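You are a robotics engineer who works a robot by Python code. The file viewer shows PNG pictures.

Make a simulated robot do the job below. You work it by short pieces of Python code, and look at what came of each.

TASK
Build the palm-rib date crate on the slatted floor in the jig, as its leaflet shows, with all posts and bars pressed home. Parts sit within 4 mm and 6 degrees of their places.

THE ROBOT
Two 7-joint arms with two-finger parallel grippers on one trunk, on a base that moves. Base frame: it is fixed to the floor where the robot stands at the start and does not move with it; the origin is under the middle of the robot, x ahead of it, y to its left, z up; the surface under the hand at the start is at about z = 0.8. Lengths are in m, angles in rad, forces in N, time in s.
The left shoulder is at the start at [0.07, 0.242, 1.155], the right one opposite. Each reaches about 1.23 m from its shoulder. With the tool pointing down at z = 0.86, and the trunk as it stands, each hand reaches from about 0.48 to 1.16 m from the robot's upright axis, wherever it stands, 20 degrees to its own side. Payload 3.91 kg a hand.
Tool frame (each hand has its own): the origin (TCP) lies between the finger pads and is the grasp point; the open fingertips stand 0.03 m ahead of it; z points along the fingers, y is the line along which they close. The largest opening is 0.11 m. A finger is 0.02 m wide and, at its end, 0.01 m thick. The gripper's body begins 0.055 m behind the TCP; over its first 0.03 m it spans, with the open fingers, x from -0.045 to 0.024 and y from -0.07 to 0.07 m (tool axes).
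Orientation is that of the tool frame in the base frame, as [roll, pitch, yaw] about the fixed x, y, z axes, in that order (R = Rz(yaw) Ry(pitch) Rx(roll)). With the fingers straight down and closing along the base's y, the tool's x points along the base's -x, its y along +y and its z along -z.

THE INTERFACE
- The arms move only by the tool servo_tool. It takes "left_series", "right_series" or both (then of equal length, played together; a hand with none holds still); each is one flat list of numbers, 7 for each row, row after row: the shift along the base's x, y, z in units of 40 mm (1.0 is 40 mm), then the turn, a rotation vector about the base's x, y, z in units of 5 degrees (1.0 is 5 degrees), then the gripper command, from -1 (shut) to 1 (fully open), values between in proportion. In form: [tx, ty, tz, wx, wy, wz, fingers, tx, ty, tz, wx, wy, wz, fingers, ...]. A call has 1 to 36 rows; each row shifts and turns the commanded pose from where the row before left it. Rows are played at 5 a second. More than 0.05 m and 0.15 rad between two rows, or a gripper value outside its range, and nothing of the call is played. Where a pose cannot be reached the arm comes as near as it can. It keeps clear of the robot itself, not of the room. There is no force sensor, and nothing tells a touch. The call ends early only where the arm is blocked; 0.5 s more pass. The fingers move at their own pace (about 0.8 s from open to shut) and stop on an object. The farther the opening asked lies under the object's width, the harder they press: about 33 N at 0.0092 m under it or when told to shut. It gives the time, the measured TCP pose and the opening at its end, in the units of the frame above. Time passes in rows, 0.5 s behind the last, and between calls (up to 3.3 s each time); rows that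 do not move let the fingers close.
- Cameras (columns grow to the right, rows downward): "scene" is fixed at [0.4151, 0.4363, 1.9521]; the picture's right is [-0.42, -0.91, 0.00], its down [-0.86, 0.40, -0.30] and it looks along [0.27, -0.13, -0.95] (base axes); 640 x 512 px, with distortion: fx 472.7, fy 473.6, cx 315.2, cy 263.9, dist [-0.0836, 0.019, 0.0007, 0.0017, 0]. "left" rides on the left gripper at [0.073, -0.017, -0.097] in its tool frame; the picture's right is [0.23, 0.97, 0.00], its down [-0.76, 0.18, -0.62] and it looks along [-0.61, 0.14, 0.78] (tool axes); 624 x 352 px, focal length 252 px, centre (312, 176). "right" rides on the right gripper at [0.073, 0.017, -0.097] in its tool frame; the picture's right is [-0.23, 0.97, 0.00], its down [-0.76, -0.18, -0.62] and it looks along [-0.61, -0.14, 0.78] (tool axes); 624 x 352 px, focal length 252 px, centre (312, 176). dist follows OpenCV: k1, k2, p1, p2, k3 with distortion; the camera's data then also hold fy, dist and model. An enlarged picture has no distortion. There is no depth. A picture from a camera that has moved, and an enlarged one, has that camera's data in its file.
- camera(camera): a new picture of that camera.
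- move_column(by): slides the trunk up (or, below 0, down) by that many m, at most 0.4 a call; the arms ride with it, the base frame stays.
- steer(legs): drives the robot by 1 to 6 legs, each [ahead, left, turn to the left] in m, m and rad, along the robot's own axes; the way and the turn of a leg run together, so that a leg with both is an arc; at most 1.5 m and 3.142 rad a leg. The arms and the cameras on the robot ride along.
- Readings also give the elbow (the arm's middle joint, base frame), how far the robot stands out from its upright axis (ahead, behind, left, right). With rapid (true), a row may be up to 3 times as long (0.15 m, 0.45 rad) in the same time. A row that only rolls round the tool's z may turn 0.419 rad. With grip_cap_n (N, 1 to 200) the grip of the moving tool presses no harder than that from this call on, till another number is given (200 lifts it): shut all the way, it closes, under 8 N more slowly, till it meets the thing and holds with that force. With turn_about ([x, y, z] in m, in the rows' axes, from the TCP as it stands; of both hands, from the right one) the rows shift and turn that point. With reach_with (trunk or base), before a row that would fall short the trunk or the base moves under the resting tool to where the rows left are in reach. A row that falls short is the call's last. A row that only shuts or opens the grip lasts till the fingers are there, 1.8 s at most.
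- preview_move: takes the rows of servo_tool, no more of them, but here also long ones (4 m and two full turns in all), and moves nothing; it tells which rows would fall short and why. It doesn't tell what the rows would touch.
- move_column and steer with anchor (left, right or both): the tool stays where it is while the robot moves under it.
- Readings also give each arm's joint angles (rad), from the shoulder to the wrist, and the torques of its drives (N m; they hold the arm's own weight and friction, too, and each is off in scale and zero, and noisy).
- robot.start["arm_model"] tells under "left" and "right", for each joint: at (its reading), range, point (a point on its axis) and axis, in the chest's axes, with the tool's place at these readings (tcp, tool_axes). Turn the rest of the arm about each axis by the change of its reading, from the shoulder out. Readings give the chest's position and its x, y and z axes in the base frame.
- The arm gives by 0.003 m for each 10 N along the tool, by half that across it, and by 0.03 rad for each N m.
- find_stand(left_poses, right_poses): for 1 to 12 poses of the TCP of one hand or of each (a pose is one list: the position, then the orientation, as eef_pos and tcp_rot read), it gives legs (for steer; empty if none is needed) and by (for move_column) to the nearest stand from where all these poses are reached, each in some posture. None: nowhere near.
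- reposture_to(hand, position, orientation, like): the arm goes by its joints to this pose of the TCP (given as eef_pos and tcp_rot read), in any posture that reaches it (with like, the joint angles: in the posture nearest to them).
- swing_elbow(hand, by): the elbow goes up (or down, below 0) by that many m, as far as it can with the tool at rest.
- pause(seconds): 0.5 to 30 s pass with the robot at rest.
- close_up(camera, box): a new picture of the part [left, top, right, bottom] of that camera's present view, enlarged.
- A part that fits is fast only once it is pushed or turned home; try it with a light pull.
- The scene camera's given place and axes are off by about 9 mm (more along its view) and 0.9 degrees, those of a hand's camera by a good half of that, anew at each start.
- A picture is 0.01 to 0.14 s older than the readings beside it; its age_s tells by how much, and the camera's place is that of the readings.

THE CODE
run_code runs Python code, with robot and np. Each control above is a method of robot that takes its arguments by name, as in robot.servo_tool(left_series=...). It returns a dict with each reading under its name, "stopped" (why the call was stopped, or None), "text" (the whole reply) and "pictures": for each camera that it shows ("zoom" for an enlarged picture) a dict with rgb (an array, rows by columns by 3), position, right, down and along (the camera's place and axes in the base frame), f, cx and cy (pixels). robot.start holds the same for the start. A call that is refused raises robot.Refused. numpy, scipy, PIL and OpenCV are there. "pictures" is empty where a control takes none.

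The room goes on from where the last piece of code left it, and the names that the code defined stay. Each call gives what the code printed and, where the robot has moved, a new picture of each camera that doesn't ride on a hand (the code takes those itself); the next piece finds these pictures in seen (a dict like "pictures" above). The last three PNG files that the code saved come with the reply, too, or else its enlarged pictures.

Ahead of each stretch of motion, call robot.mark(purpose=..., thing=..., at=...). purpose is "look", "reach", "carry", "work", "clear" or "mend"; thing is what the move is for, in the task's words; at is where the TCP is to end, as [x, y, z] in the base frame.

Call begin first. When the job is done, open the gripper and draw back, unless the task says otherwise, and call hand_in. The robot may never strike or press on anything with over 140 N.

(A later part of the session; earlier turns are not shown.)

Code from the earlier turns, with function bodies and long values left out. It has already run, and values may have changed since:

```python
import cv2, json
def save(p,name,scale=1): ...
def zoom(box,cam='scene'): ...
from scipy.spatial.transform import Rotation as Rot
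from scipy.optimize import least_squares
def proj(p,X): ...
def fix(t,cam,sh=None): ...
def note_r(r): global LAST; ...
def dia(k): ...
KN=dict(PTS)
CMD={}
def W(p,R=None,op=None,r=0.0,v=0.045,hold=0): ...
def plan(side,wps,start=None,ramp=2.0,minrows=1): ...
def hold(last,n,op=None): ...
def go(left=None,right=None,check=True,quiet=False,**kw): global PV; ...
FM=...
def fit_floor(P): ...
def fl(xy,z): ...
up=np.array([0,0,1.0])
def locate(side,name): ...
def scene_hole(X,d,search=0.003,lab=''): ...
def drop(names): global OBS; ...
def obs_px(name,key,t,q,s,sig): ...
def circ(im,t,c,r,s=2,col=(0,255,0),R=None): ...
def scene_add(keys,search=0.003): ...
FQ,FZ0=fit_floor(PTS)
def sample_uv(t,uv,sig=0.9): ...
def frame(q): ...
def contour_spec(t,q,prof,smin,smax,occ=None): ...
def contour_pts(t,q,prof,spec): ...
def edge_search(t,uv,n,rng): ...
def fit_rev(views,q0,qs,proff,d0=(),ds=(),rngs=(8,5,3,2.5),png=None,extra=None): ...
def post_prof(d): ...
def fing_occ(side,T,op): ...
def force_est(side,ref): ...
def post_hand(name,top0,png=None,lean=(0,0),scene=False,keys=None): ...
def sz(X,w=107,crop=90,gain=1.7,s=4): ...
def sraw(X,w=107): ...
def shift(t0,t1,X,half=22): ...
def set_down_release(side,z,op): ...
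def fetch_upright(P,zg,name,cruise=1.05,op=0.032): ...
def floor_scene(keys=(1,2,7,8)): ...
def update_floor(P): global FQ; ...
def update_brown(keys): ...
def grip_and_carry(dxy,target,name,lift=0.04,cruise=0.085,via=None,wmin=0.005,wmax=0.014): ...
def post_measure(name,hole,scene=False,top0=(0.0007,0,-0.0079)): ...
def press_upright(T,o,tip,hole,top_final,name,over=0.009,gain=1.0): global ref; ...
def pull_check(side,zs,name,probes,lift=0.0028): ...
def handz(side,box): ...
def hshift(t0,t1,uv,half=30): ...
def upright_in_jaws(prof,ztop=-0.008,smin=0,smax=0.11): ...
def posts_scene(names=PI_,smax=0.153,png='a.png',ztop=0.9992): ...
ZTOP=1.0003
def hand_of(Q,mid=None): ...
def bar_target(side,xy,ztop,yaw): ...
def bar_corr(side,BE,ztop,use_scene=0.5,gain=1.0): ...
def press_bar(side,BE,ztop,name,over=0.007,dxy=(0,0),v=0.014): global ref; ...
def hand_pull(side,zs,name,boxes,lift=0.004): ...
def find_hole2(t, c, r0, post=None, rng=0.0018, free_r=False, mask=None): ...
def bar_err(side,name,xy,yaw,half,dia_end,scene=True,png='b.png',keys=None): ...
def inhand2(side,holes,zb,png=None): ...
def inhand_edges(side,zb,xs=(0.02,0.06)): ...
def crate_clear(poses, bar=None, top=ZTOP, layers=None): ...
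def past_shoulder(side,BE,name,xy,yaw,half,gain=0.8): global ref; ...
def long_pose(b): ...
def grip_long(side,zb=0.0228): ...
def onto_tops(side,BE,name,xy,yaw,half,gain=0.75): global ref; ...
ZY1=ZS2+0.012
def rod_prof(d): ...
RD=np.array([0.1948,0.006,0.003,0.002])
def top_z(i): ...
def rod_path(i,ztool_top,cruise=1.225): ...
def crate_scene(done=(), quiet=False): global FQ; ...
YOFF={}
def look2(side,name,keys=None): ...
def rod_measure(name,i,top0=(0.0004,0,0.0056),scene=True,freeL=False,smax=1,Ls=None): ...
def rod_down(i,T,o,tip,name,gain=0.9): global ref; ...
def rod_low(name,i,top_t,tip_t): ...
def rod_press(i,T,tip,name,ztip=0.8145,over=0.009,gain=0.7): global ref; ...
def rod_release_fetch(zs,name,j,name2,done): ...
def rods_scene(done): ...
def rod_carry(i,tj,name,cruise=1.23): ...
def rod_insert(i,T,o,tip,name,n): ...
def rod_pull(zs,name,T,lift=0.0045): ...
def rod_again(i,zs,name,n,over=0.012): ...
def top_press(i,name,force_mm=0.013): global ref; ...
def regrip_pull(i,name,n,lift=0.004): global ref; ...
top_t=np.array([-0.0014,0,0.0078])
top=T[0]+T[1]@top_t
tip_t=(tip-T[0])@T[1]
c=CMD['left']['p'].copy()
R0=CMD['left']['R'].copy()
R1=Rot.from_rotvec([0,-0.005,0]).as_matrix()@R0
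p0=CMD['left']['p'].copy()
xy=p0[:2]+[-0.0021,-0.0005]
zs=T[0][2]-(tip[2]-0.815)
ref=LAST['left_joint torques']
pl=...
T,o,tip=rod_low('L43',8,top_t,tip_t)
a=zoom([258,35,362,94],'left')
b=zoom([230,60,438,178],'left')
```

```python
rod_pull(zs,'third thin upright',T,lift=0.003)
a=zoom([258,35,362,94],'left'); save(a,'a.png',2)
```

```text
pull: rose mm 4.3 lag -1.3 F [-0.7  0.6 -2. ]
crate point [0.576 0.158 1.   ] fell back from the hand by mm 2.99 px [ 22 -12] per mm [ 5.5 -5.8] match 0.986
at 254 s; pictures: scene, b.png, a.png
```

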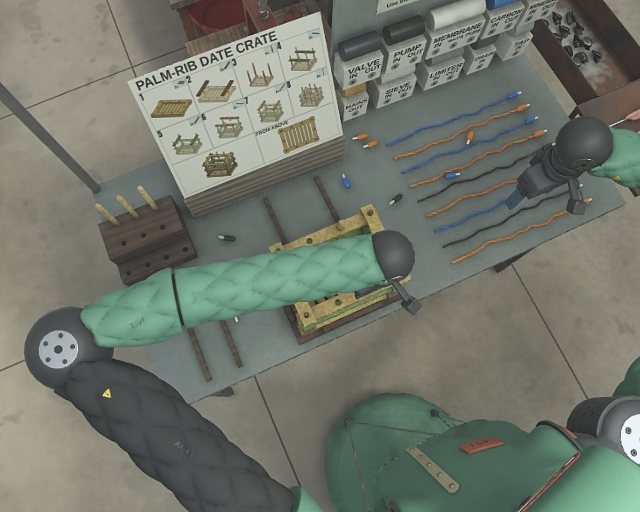

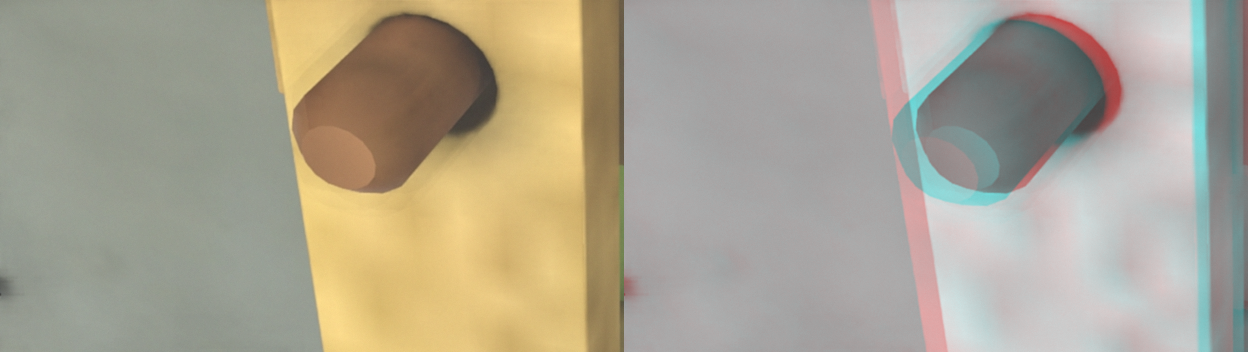

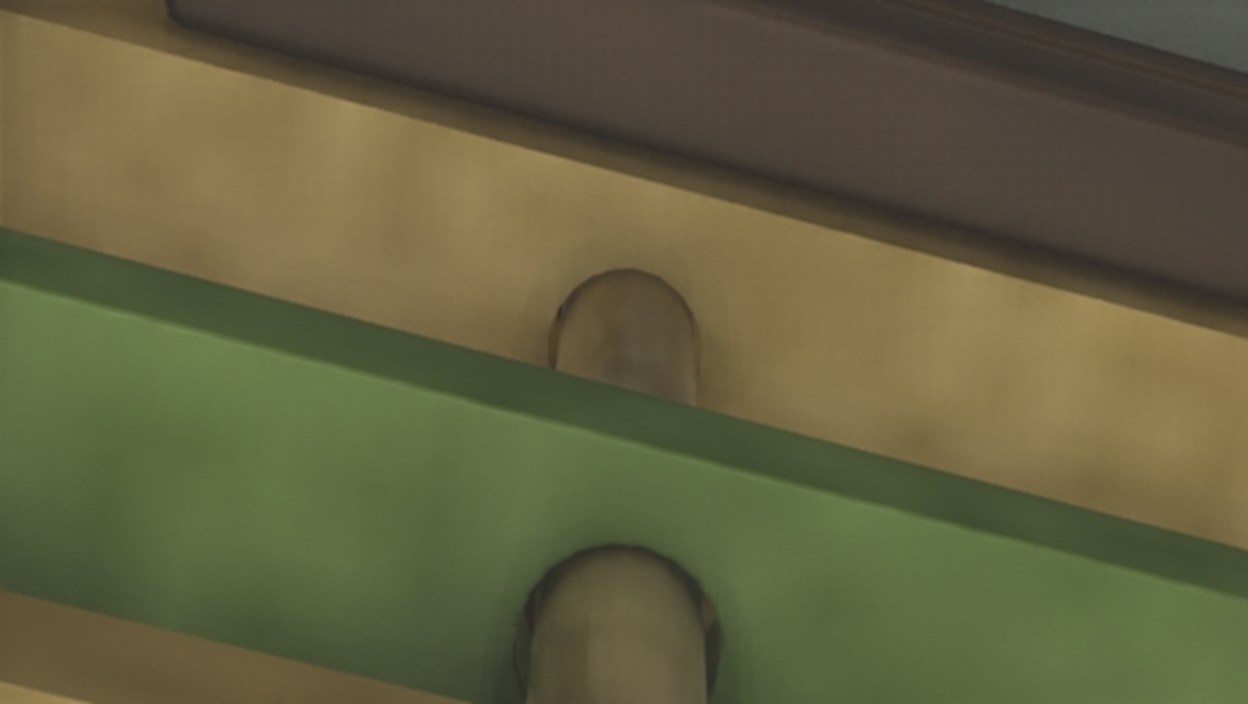

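```python
c=CMD['left']['p'].copy(); X7=fl(FM[7],ZY1); zt=ZY1+0.008+RD[0]+0.0072
tg=np.r_[c[:2]+(X7-fl(FM[8],ZY1))[:2]+[0.0005,0],zt-0.001]
robot.mark(purpose='mend',thing='third thin upright: lift clear and take it to the next hole',at=[float(x) for x in tg])
pl=plan('left',[W(np.r_[c[:2],1.12],v=0.025),W(np.r_[c[:2],zt+0.022],r=0.018,v=0.03),W(np.r_[tg[:2],zt+0.022],r=0.018,v=0.03),W(tg,v=0.015)],ramp=2)
go(left=pl)
crate_scene([2,5])
T,o,a,tip,x=rod_measure('L44',7,top0=[-0.0014,0,0.0072],scene=True)
```

```text
left [0.5743 0.304  1.1793] err mm [-1.2 -0.8  1.9] mrad [-1.6  1.   5.6] open 0.0104 q [ 2.02  0.68 -1.55  2.26  2.02 -1.58  1.59]
right [ 0.5991 -0.1388  1.087 ] err mm [-0.9  1.2 -3. ] mrad [ 0.6  3.  -2.7] open 0.0803 q [ 1.55  1.37 -1.26  2.31 -1.38  1.79 -2.17]
t 257.1 stopped None
posts seen [3, 6, 9] [[-0.1, -0.2], [-0.5, -0.3], [-0.2, -0.2]]
floor [ 0.6514  0.2669 -0.0057] res 7e-05 z 1.0003
 Y 1 [ 2.2  -1.31] 0.11 17 False
 Y 4 [0. 0.] 1000.0 0 False
 Y 7 [ 0.3  -0.87] 0.14 31 False
 Y 8 [-0.29 -1.03] 0.05 43 True
L44  Y4(0.1,-0.7) Y8(-0.6,-0.8)
 sh [ 0.5  1.  -0.3 -1.4  0.6  1.5] rms 0.44
 shaft only [5.7590e+02 3.0360e+02 1.1715e+03 9.0000e-01 2.0000e-01 1.9400e+02] [0.24 0.07 0.36 2.05 0.64 0.01]
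 with tip [ 5.762e+02  3.037e+02  1.171e+03 -2.600e+00 -6.000e-01  1.940e+02] [0.16 0.06 0.22 0.92 0.45 0.01] 0.31
top in tool [-0.0019  0.0001  0.0079] tip in tool [-0.0004  0.      0.2019]
axis-tip [ 0.9   0.73 -7.79] true-cmd [-1.1 -1.3  1.5]
at 257 s; pictures: scene, a.png
```

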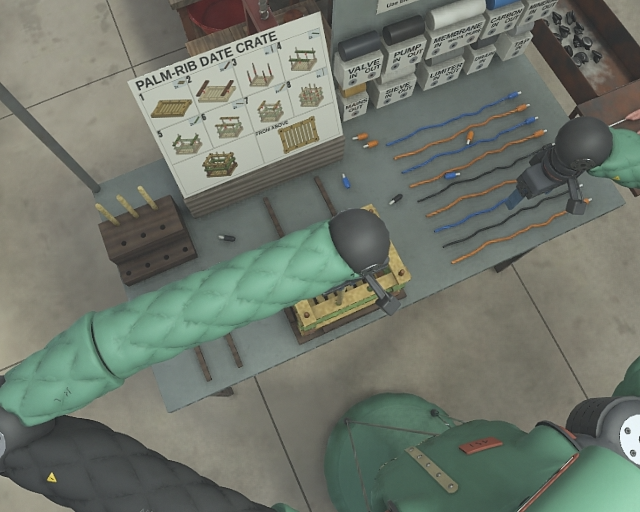

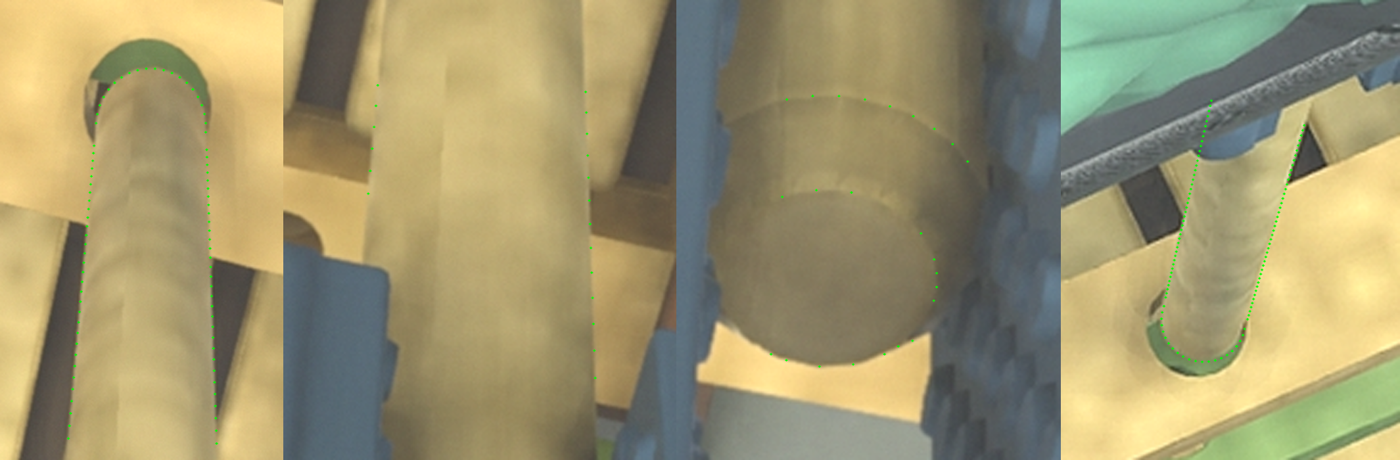

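```python
YOFF[7]=np.array([-0.0001,-0.0007]); KN['Y',7]=fl(FM[7],ZY1)+np.r_[YOFF[7],0]
p=robot.camera(camera='left')['pictures']['left']; save(p,'a.png',2)
pf=fix(p,'left'); u,v=proj(pf,fl(FM[8],FZ0))[0]; print(u,v)
b=zoom([int(u-52),max(0,int(v-29)),int(u+52),max(0,int(v-29))+59],'left'); save(b,'b.png',2)
s=sraw(fl([-0.05,0],0.9),w=140); save(s,'c.png',2)
```

```text
263.8160777656271 22.670622725687906
at 257 s; pictures: a.png, b.png, c.png
```

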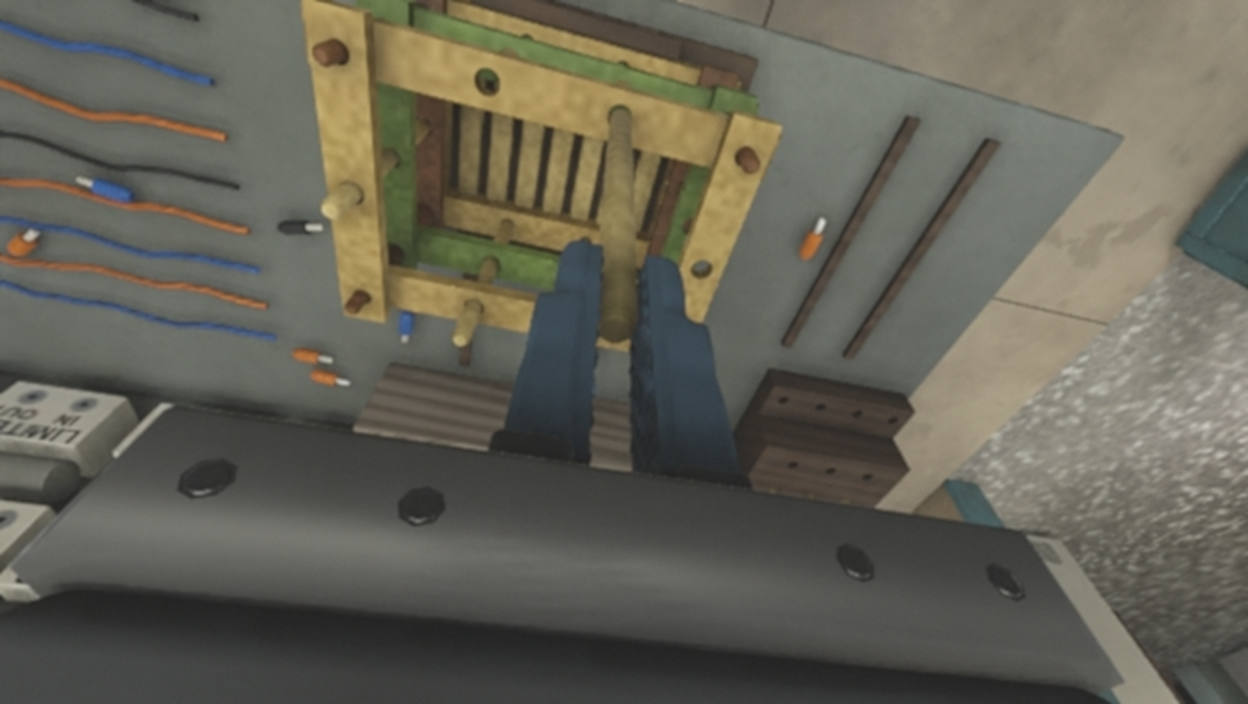

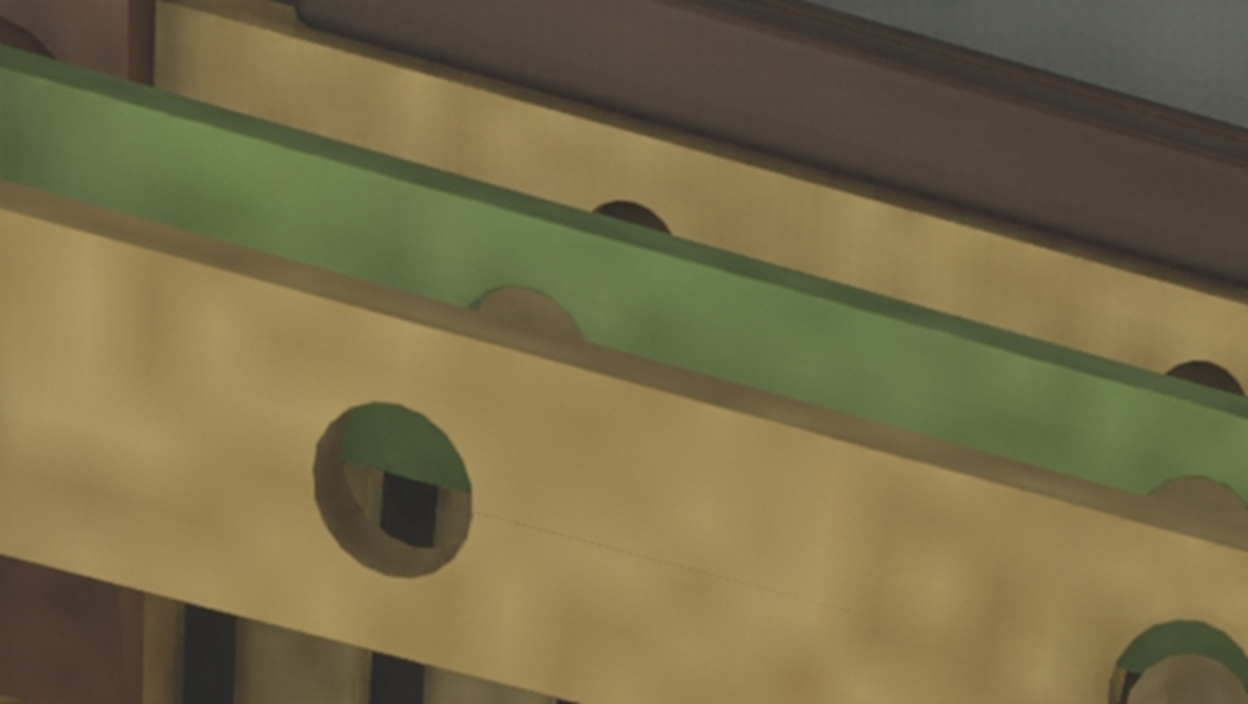

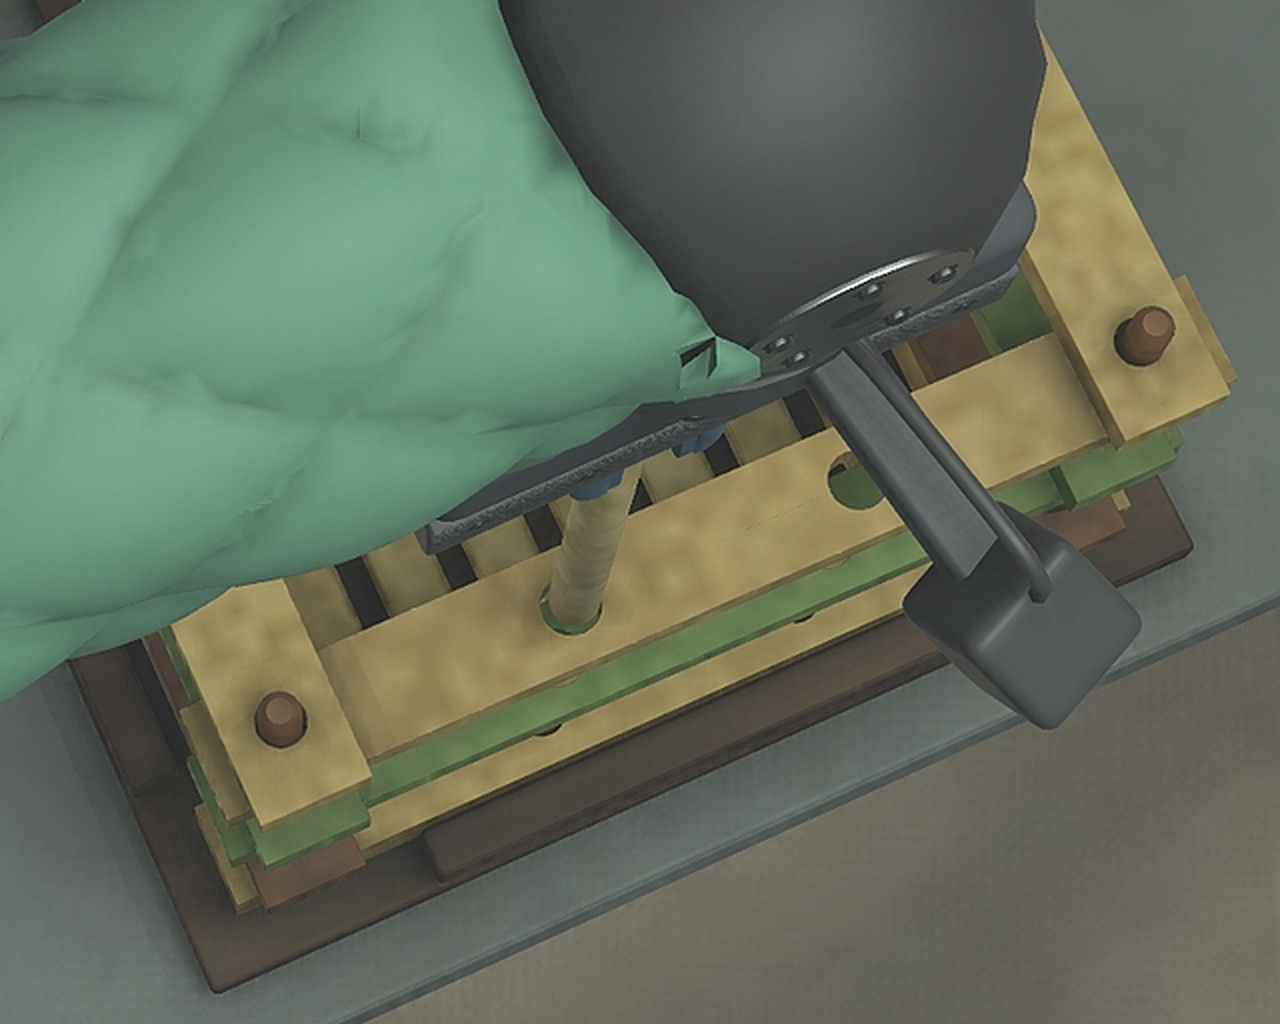

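```python
i=7; name='third thin upright'
top_t=(o-T[0])@T[1]; tip_t=(tip-T[0])@T[1]
rod_down(i,T,o,tip-np.r_[YOFF[i]*0.4,0],name)
T,o,tip=rod_low('L45a',i,top_t,tip_t)
a=zoom([258,35,362,94],'left'); save(a,'c.png',2)
assert abs(tip[2]-(FZ0+0.005))<0.003 and np.linalg.norm((fl(FM[i],0)-tip)[:2])<0.003,'not free'
zs=rod_press(i,T,tip,name,ztip=0.815)
T,o,tip=rod_low('L45b',i,top_t,tip_t); print('top-axis',((o-fl(FM[i],1.0093))*1000).round(2))
a=zoom([258,35,362,94],'left'); save(a,'b.png',2)
```

```text
left [0.5752 0.3043 1.0398] err mm [-1.1 -0.9  0.6] mrad [ 0.6 -1.   5.6] open 0.0104 q [ 1.87  0.68 -1.7   2.35  1.77 -1.46  1.65]
right [ 0.6003 -0.139   1.0877] err mm [ 0.3  1.  -2.3] mrad [ 2.6  1.  -2.7] open 0.0803 q [ 1.55  1.37 -1.26  2.31 -1.38  1.78 -2.17]
t 259.4 stopped None
F [-7.   8.2  5.1]
L45a  Y7(-0.5,-0.1) Y8(-0.8,0.1)
 sh [ 0.4  0.2  0.2 -1.3 -0.4  1.5] rms 0.47
slip in jaws mm -0.02 top z 1.0331 tip [0.5769 0.3042 0.8391] axis-tip [-0.3   0.07 -5.26] true-cmd [-0.9 -1.3  1.8]
left [0.5756 0.3053 1.0164] err mm [-0.5  0.   8.5] mrad [ 0.6 -2.   4.6] open 0.0105 q [ 1.83  0.68 -1.72  2.35  1.71 -1.44  1.66]
right [ 0.5999 -0.1387  1.0876] err mm [-0.1  1.3 -2.4] mrad [ 2.6  1.  -2.7] open 0.0803 q [ 1.55  1.37 -1.26  2.31 -1.38  1.78 -2.17]
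t 261.1 stopped None
F [  0.6  -2.8 -24.6] z-seat mm -0.5
L45b  Y8(-0.3,1.1)
 sh [ 0.  -0.9  0.6  0.   0.2 -0.2] rms 0.21
slip in jaws mm -0.54 top z 1.0091 tip [0.5772 0.3038 0.8151] axis-tip [-0.59  0.47 19.21] true-cmd [-0.7 -1.5  8.6]
top-axis [ 0.63 -0.44 -0.17]
at 261 s; pictures: scene, c.png, a.png, b.png
```

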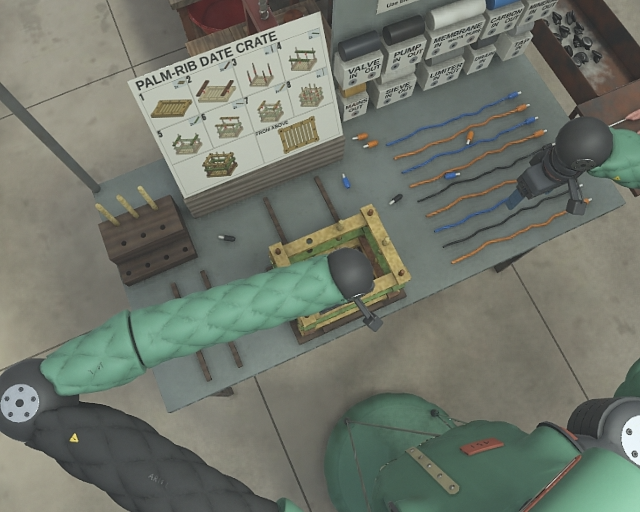

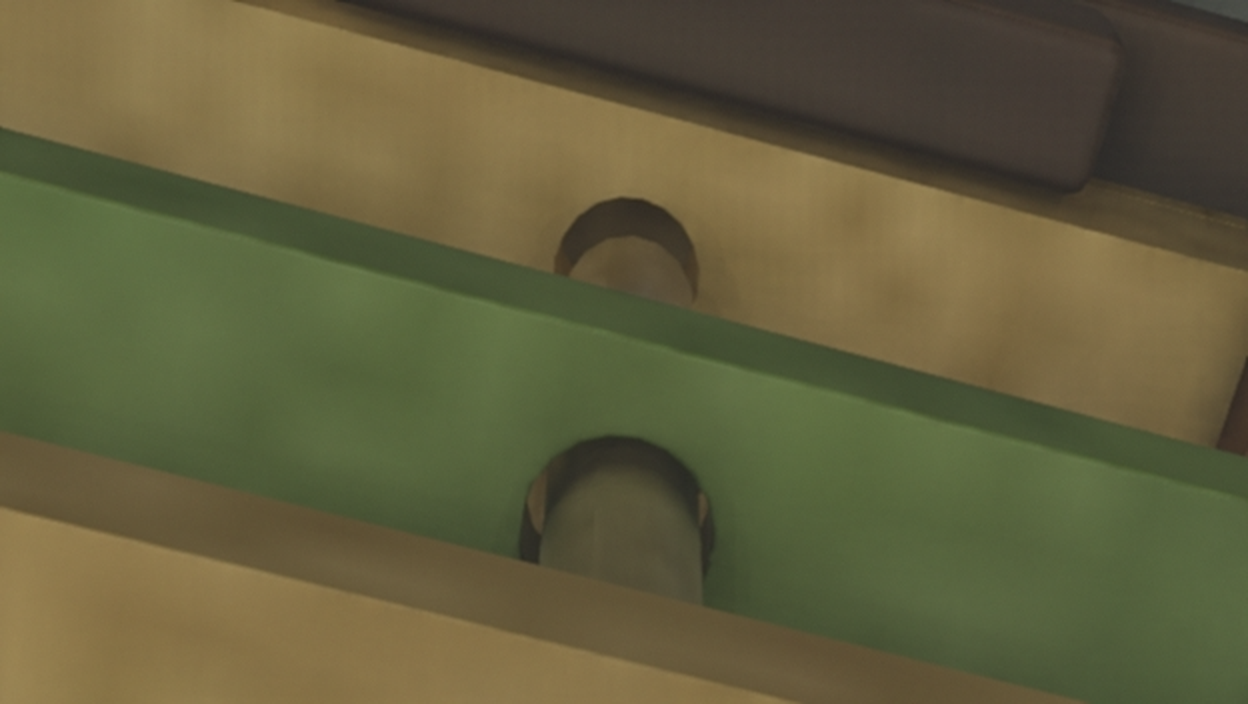

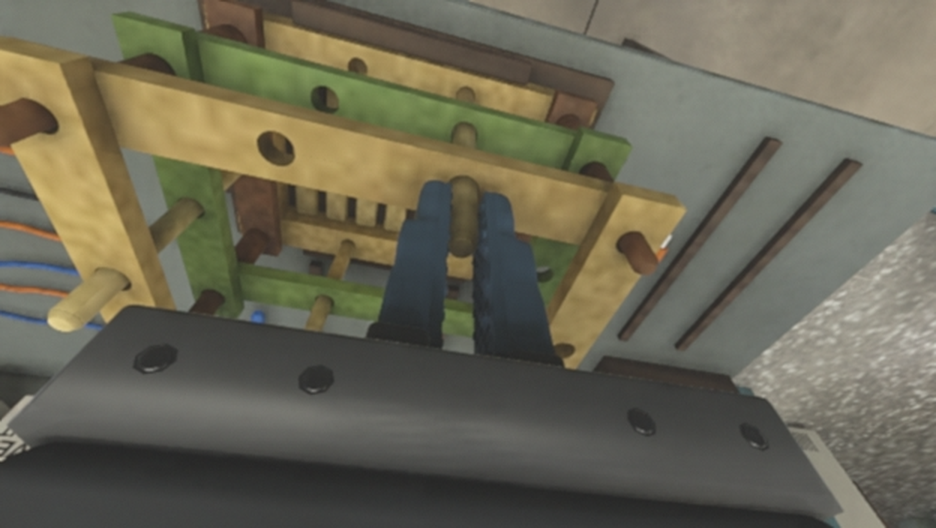

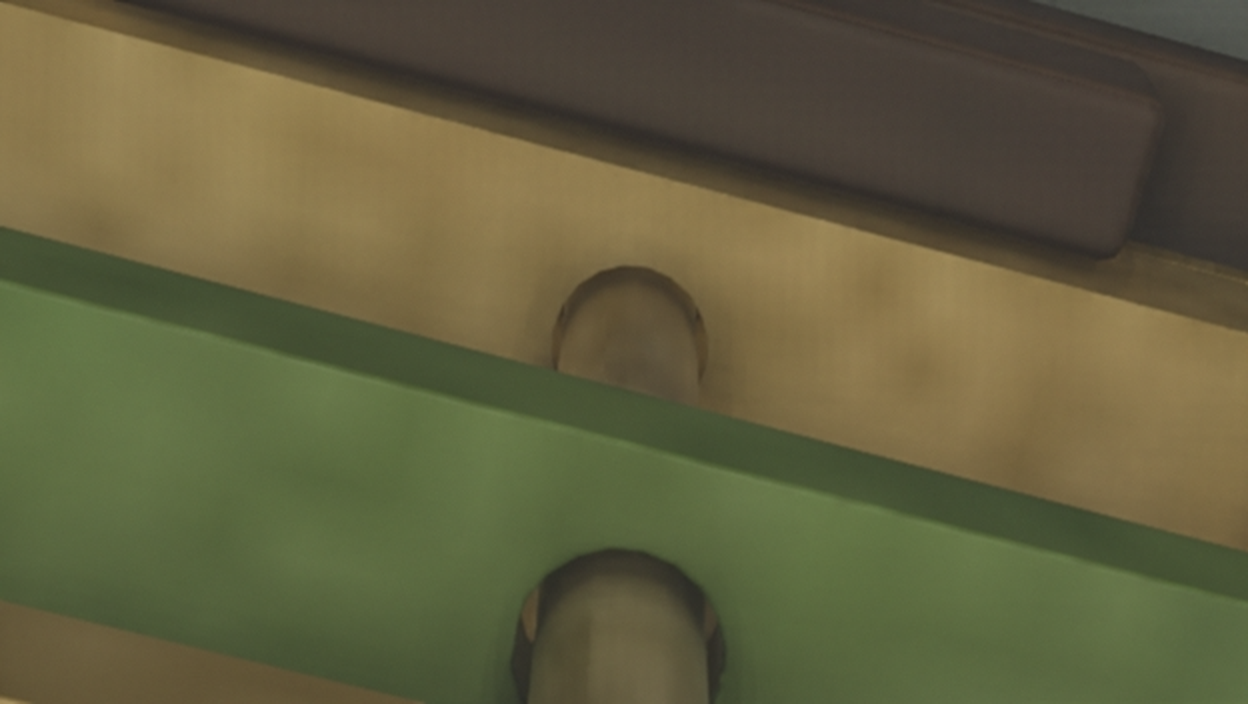

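```python
def snap(Xs,T):
    p=robot.camera(camera='left')['pictures']['left']; pf=fix(p,'left'); out=[]
    for X in Xs:
        u,v=proj(pf,X)[0]; x0=int(np.clip(u-52,0,520)); y0=int(np.clip(v-29,0,293)); box=[x0,y0,x0+104,y0+59]
        out.append((X,box,zoom(box,'left')))
    return out
def cmp_snap(S):
    g=lambda t:cv2.GaussianBlur(np.asarray(t['rgb']).astype(np.float32),(0,0),1.0); A_=[];b_=[]
    for X,box,B in S:
        A=zoom(box,'left'); tb=fix(B,'left'); uv=proj(tb,X)[0]; J=np.stack([proj(tb,X+np.eye(3)[k]*0.001)[0]-uv for k in range(3)],1)
        u,v=np.clip(uv,[61,61],[563,291]).astype(int)
        m=cv2.matchTemplate(g(A),g(B)[v-60:v+60,u-60:u+60],cv2.TM_CCOEFF_NORMED); _,sc,_,loc=cv2.minMaxLoc(m); d=np.array(loc)-[u-60,v-60]
        A_.append(J); b_.append(d); print('   px',d,round(sc,3),end='')
    s=np.linalg.lstsq(np.vstack(A_),np.concatenate(b_),rcond=None)[0]; print('  crate relative to hand, mm',s.round(2)); return s
S=snap([fl(FM[6],ZTOP),fl(FM[8],ZY1),fl(FM[5],1.0095)],T); z0=LAST['left_eef_pos'][2]
c=CMD['left']['p'].copy()
def step(z,tag):
    robot.mark(purpose='work',thing=name+': light pull to check',at=[float(c[0]),float(c[1]),float(z)])
    pl=plan('left',[W([c[0],c[1],z],v=0.004)],ramp=1); go(left=pl,quiet=True)
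    print(tag,'cmd',round(z,4),'rose',round((LAST['left_eef_pos'][2]-z0)*1000,1),'lag',round((z-LAST['left_eef_pos'][2])*1000,1),'F',force_est('left',ref)); s=cmp_snap(S)
    a=zoom([258,35,362,94],'left'); save(a,tag+'.png',2); return s
s=step(1.0165,'a')
```

```text
a cmd 1.0165 rose -0.1 lag 0.2 F [-1.7 -0.5  0.1]
   px [-2  2] 0.996   px [-2  1] 0.993   px [-3 -1] 0.999  crate relative to hand, mm [ 0.08 -0.2   0.07]
at 262 s; pictures: scene, a.png
```

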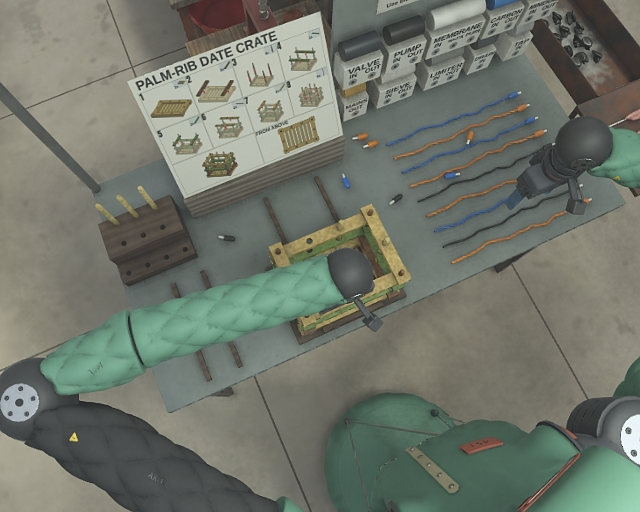

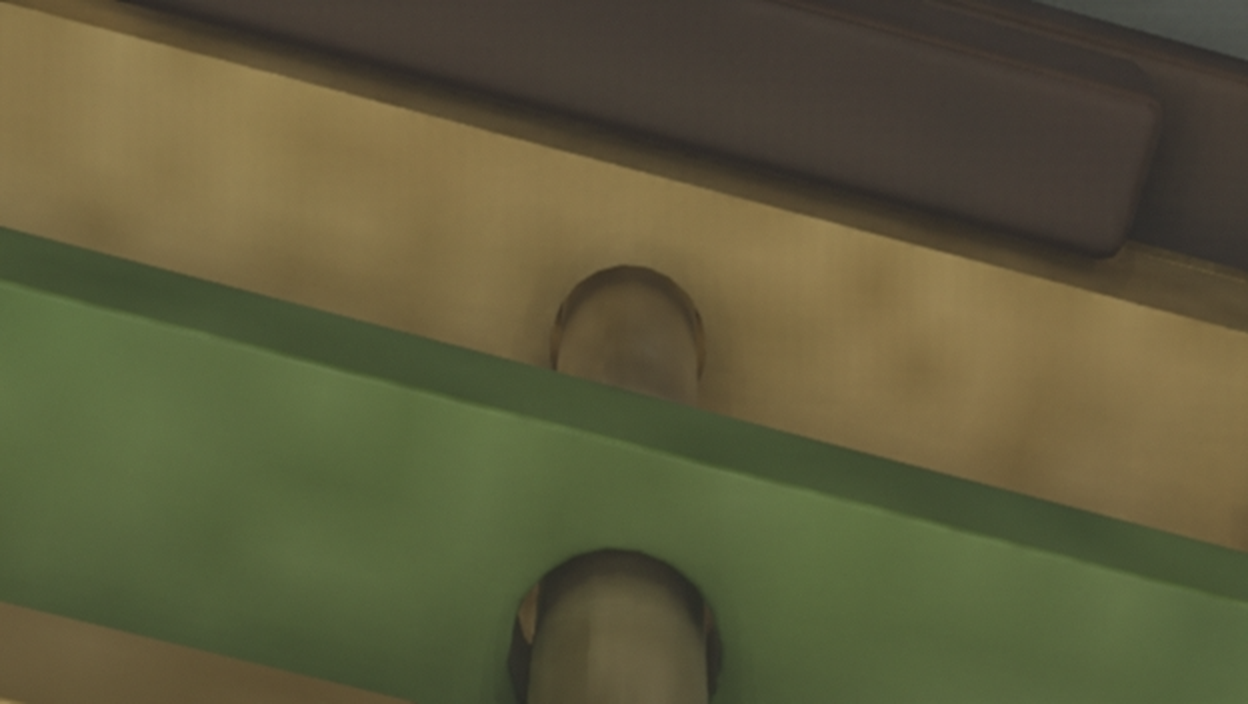

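```python
s=step(1.0187,'a')
```

```text
a cmd 1.0187 rose 0.0 lag 2.3 F [-2.3 -1.1  7. ]
   px [-3  3] 0.998   px [-1  5] 0.99   px [2 3] 0.992  crate relative to hand, mm [ 0.49 -0.07 -0.02]
at 263 s; pictures: scene, a.png
```

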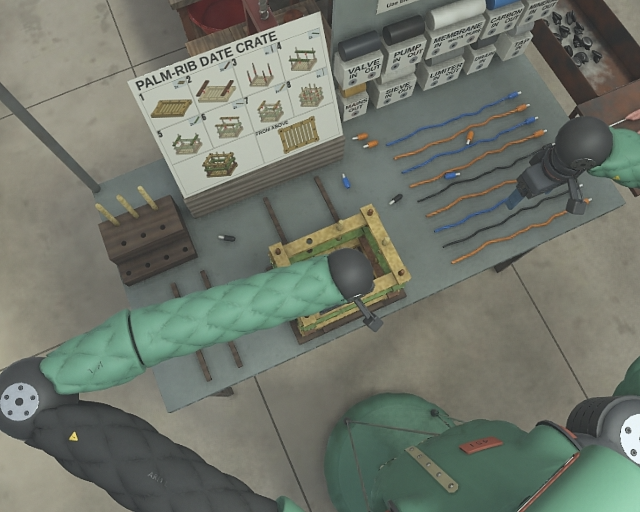

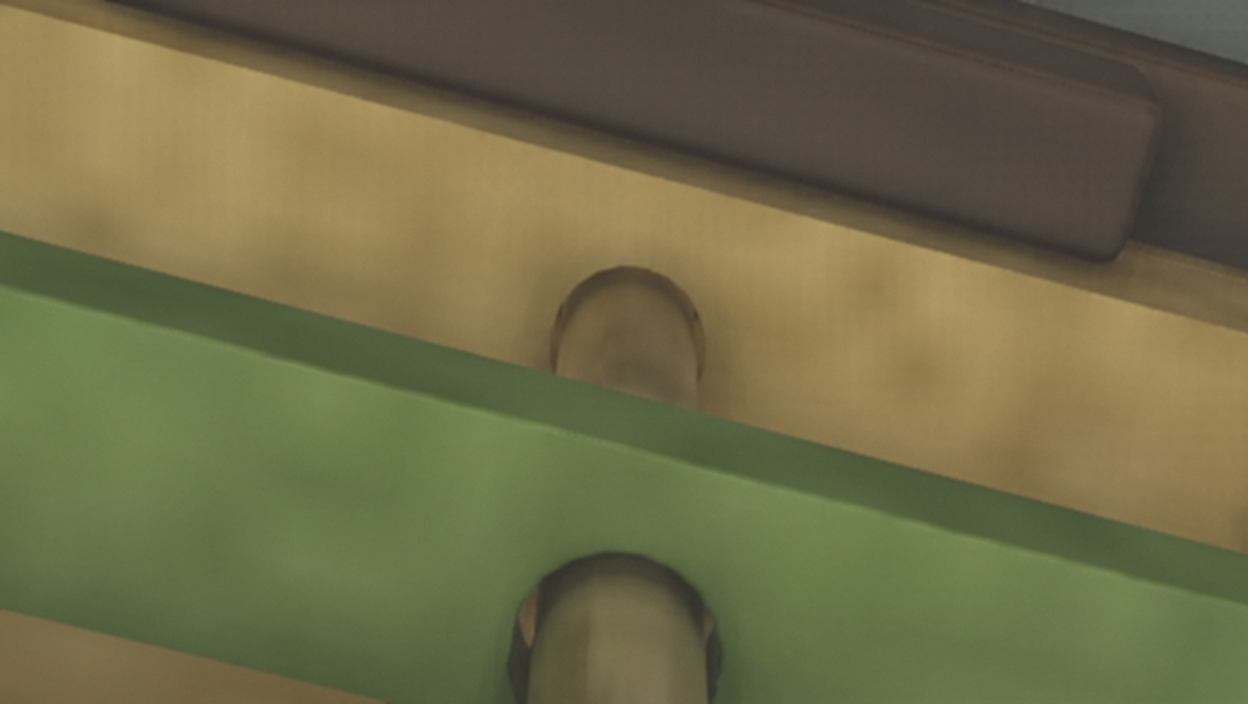

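```python
DONE=[2,5,7]
tj=rod_release_fetch(zs,'third thin upright',3,'fourth thin upright',DONE)
rods_scene(DONE)
```

```text
0.0324
left [0.9892 0.6    1.0033] err mm [ 0.2 -1.3 -1.2] mrad [0.6 1.  5.6] open 0.0324 q [ 1.74  0.78 -1.76  1.4   1.7  -1.52  0.6 ]
right [ 0.6004 -0.1387  1.0878] err mm [ 0.4  1.3 -2.2] mrad [ 2.6  3.  -2.7] open 0.0803 q [ 1.56  1.37 -1.25  2.31 -1.37  1.79 -2.17]
t 267.8 stopped None
posts seen [0, 3, 6, 9] [[-0.5, 0.3], [0.1, 0.2], [-0.5, -0.0], [0.0, -0.0]]
floor [ 0.6512  0.267  -0.0035] res 0.0001 z 1.0003
 Y 1 [0.5  0.01] 0.07 72 True
 Y 4 [ 0.92 -0.1 ] 0.1 70 True
 Y 8 [-0.25 -0.64] 0.07 72 True
in jaws top [-1.   2.2  5.3] lean [3.2 0.3] 0.16
upright 2 apparent offset [ 0.11 -0.24] as height 1.0101 across -0.13 0.15
upright 5 apparent offset [ 0.17 -0.15] as height 1.0101 across 0.04 0.04
upright 7 apparent offset [ 0.11 -0.1 ] as height 1.0102 across -0.01 0.12
at 268 s; pictures: scene, c.png
```

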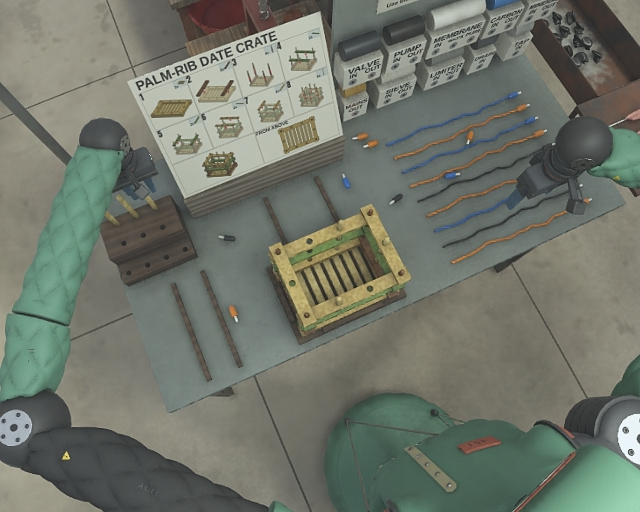

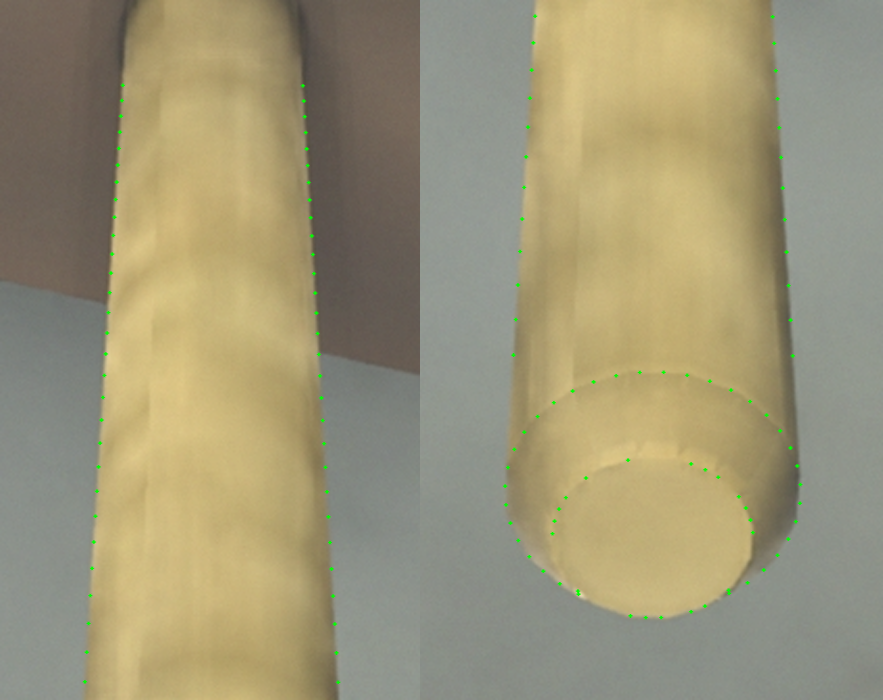

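```python
ps=fix(seen['scene'],'scene')
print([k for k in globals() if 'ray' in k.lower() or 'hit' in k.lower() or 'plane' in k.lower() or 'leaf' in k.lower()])
def at_z(p,uv,z):
    f=lambda q:proj(p,np.r_[q,z])[0]-uv
    return least_squares(f,[0.9,0.4]).x
for nm,uv,zz in [('stack base L',(187,216),[0.80]),('sheet bottom L',(183,197),[0.86,0.88,0.9]),('sheet top L',(128,80),[0.95,1.0,1.05,1.1])]:
    print(nm,[(z,at_z(ps,np.array(uv),z).round(3).tolist()) for z in zz])
pl,target=rod_path(8,tj[2],1.23)
for w in pl[:14]: print((w['p']-up*0.2).round(3))
```

```text
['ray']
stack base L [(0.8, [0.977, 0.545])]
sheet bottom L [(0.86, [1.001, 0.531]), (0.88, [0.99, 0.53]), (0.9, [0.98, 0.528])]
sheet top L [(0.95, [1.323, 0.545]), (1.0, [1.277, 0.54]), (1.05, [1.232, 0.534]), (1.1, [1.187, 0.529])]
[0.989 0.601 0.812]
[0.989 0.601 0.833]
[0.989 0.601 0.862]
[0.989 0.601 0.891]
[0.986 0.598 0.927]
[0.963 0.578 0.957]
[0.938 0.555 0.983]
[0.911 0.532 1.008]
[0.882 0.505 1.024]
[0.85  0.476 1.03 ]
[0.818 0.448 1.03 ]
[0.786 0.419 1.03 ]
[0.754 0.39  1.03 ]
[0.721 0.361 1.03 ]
at 268 s; pictures: none, as the robot has not moved
```

```python
i=8; name='fourth thin upright'
rod_carry(i,tj,name)
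T,o,a,tip,x=rod_measure('L46',i,top0=[tj[0],0,tj[2]],scene=True)
```

```text
opening 0.0106
left [0.5761 0.229  1.1753] err mm [ 0.  -1.2 -1.2] mrad [2.6 1.  5.6] open 0.0106 q [ 2.04  0.53 -1.58  2.19  2.03 -1.52  1.66]
right [ 0.6002 -0.1389  1.0877] err mm [ 0.2  1.1 -2.3] mrad [ 2.6  1.  -2.7] open 0.0803 q [ 1.55  1.37 -1.26  2.31 -1.38  1.79 -2.17]
t 273.6 stopped None
L46  Y4(-0.8,-1.8)
 sh [ 0.7  1.1  0.3  1.2 -0.2  1.3] rms 0.07
 shaft only [ 575.8  228.3 1170.7    3.1    2.6  194. ] [0.23 0.07 0.34 1.96 0.65 0.01]
 with tip [ 575.6  228.3 1170.9    4.4    3.   194. ] [0.13 0.05 0.2  0.75 0.44 0.01] 0.29
top in tool [-0.0002 -0.0001  0.0043] tip in tool [-1.300e-03  1.000e-04  1.983e-01]
axis-tip [-0.42  1.37 -7.73] true-cmd [-0.7 -1.9 -1.3]
at 274 s; pictures: scene, a.png
```

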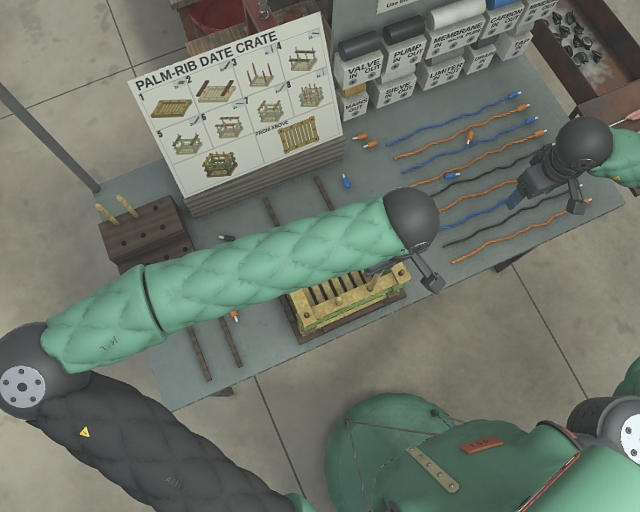

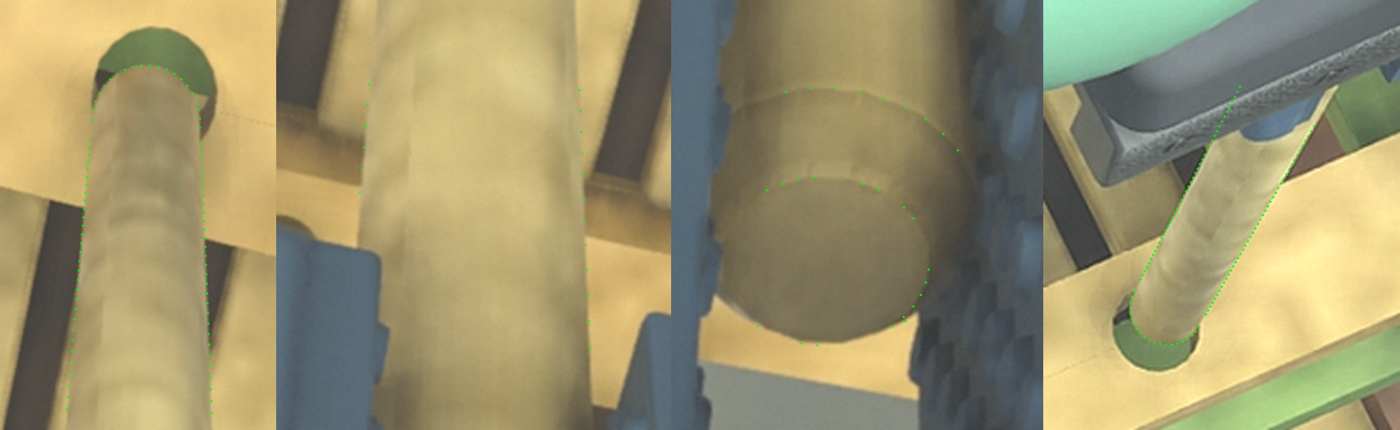

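```python
def thread_press(i,T,o,tip,name,n):
    global top_t,tip_t
    top_t=(o-T[0])@T[1]; tip_t=(tip-T[0])@T[1]
    rod_down(i,T,o,tip-np.r_[YOFF[i]*0.4,0],name)
    T,o,tip=rod_low('L%da'%n,i,top_t,tip_t)
    zlow=FZ0+(0.012 if i in(4,5) else 0)+0.005
    assert abs(tip[2]-zlow)<0.003 and np.linalg.norm((fl(FM[i],0)-tip)[:2])<0.003,'not free'
    zs=rod_press(i,T,tip,name,ztip=0.815)
    T,o,tip=rod_low('L%db'%n,i,top_t,tip_t); print('top-axis',((o-fl(FM[i],1.0093))*1000).round(2))
    save(zoom([258,35,362,94],'left'),'b.png',2); assert tip[2]<0.8175,'not down'
    return zs,T
zs,T=thread_press(i,T,o,tip,name,47)
```

```text
left [0.5753 0.2293 1.0375] err mm [-0.3 -2.  -0.9] mrad [2.6 1.  5.6] open 0.0106 q [ 1.9   0.51 -1.73  2.28  1.79 -1.39  1.73]
right [ 0.6004 -0.1388  1.0876] err mm [ 0.4  1.2 -2.4] mrad [ 2.6  3.  -2.7] open 0.0803 q [ 1.55  1.37 -1.26  2.31 -1.38  1.79 -2.17]
t 275.9 stopped None
F [-7.1  3.8  4.7]
L47a  Y4(-1.1,-0.9) Y8(-0.5,-0.0)
 sh [ 0.2 -0.1  0.7  1.2  0.5  0.3] rms 0.15
slip in jaws mm 0.08 top z 1.0328 tip [0.5762 0.2295 0.8388] axis-tip [-0.18  0.72 -5.09] true-cmd [-0.6 -2.2 -1.2]
left [0.5753 0.2301 1.0136] err mm [-0.2 -1.7  9.2] mrad [2.6 1.  5.6] open 0.0106 q [ 1.88  0.5  -1.76  2.28  1.74 -1.37  1.74]
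right [ 0.6    -0.1387  1.0876] err mm [ 0.   1.3 -2.4] mrad [ 2.6  1.  -2.7] open 0.0803 q [ 1.55  1.37 -1.26  2.31 -1.38  1.78 -2.17]
t 277.5 stopped None
F [ -2.5  -0.4 -23.4] z-seat mm 0.2
L47b 
 sh [ 0.   0.4 -0.7  0.3  1.8 -0.2] rms None
slip in jaws mm -0.13 top z 1.0101 tip [0.5767 0.2303 0.8161] axis-tip [-6.800e-01 -1.000e-02  1.782e+01] true-cmd [-0.2 -2.1  9.9]
top-axis [-0.53 -0.67  0.8 ]
at 278 s; pictures: scene, a.png, b.png
```

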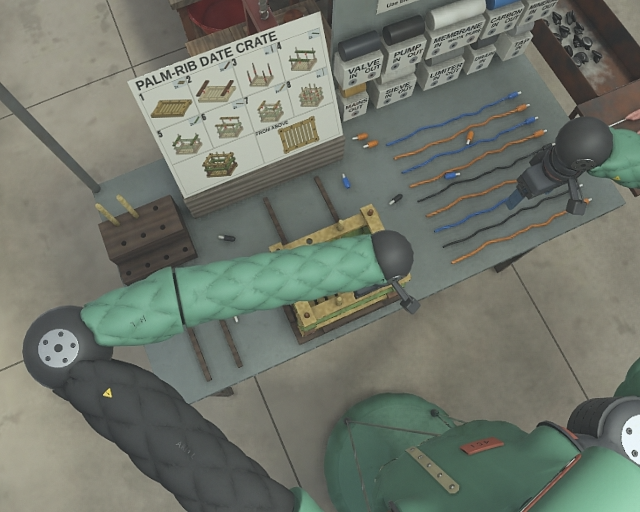

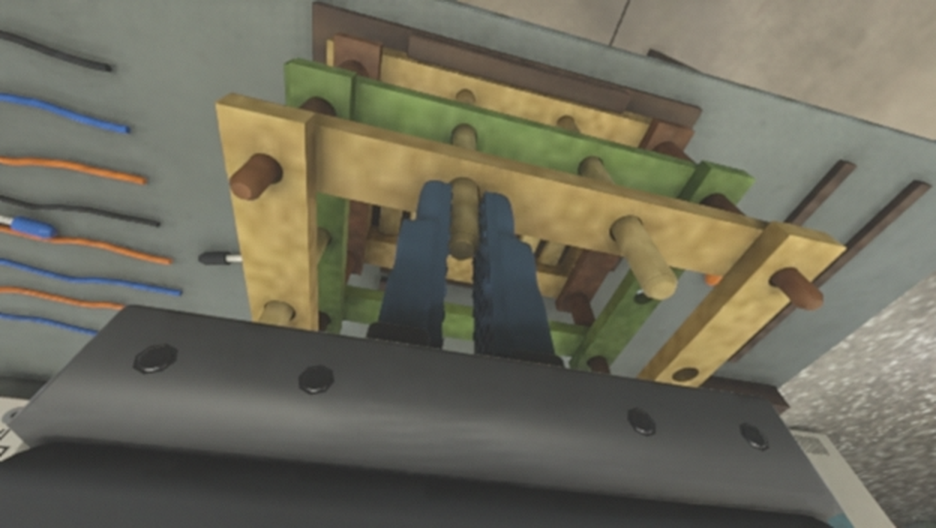

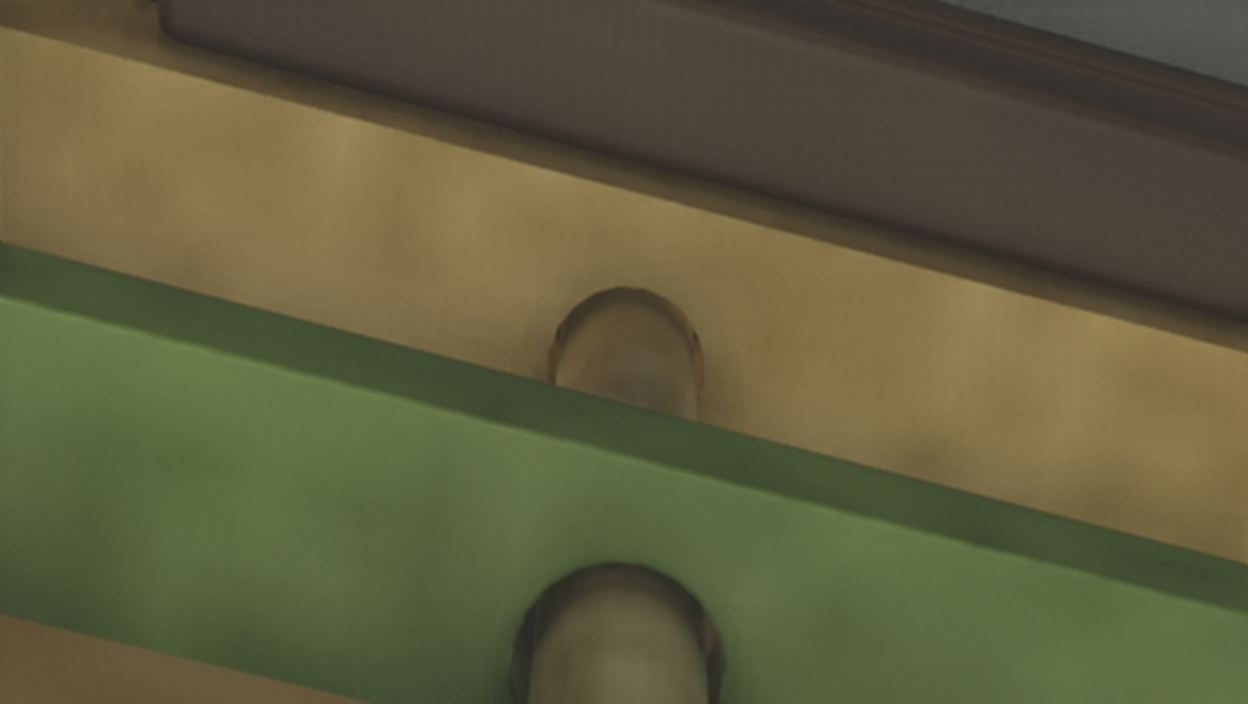

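```python
S=snap([fl(FM[9],ZTOP),fl(FM[6],ZTOP),fl(FM[7],1.0095)],T); z0=LAST['left_eef_pos'][2]
c=CMD['left']['p'].copy()
s=step(1.0168,'a')
```

```text
a cmd 1.0168 rose 3.9 lag -0.7 F [-1.6  2.7 -1.6]
   px [20 -4] 0.988   px [-33 -14] 0.971   px [-23 -14] 0.962  crate relative to hand, mm [ 1.36 -0.03 -3.22]
at 279 s; pictures: scene, a.png
```

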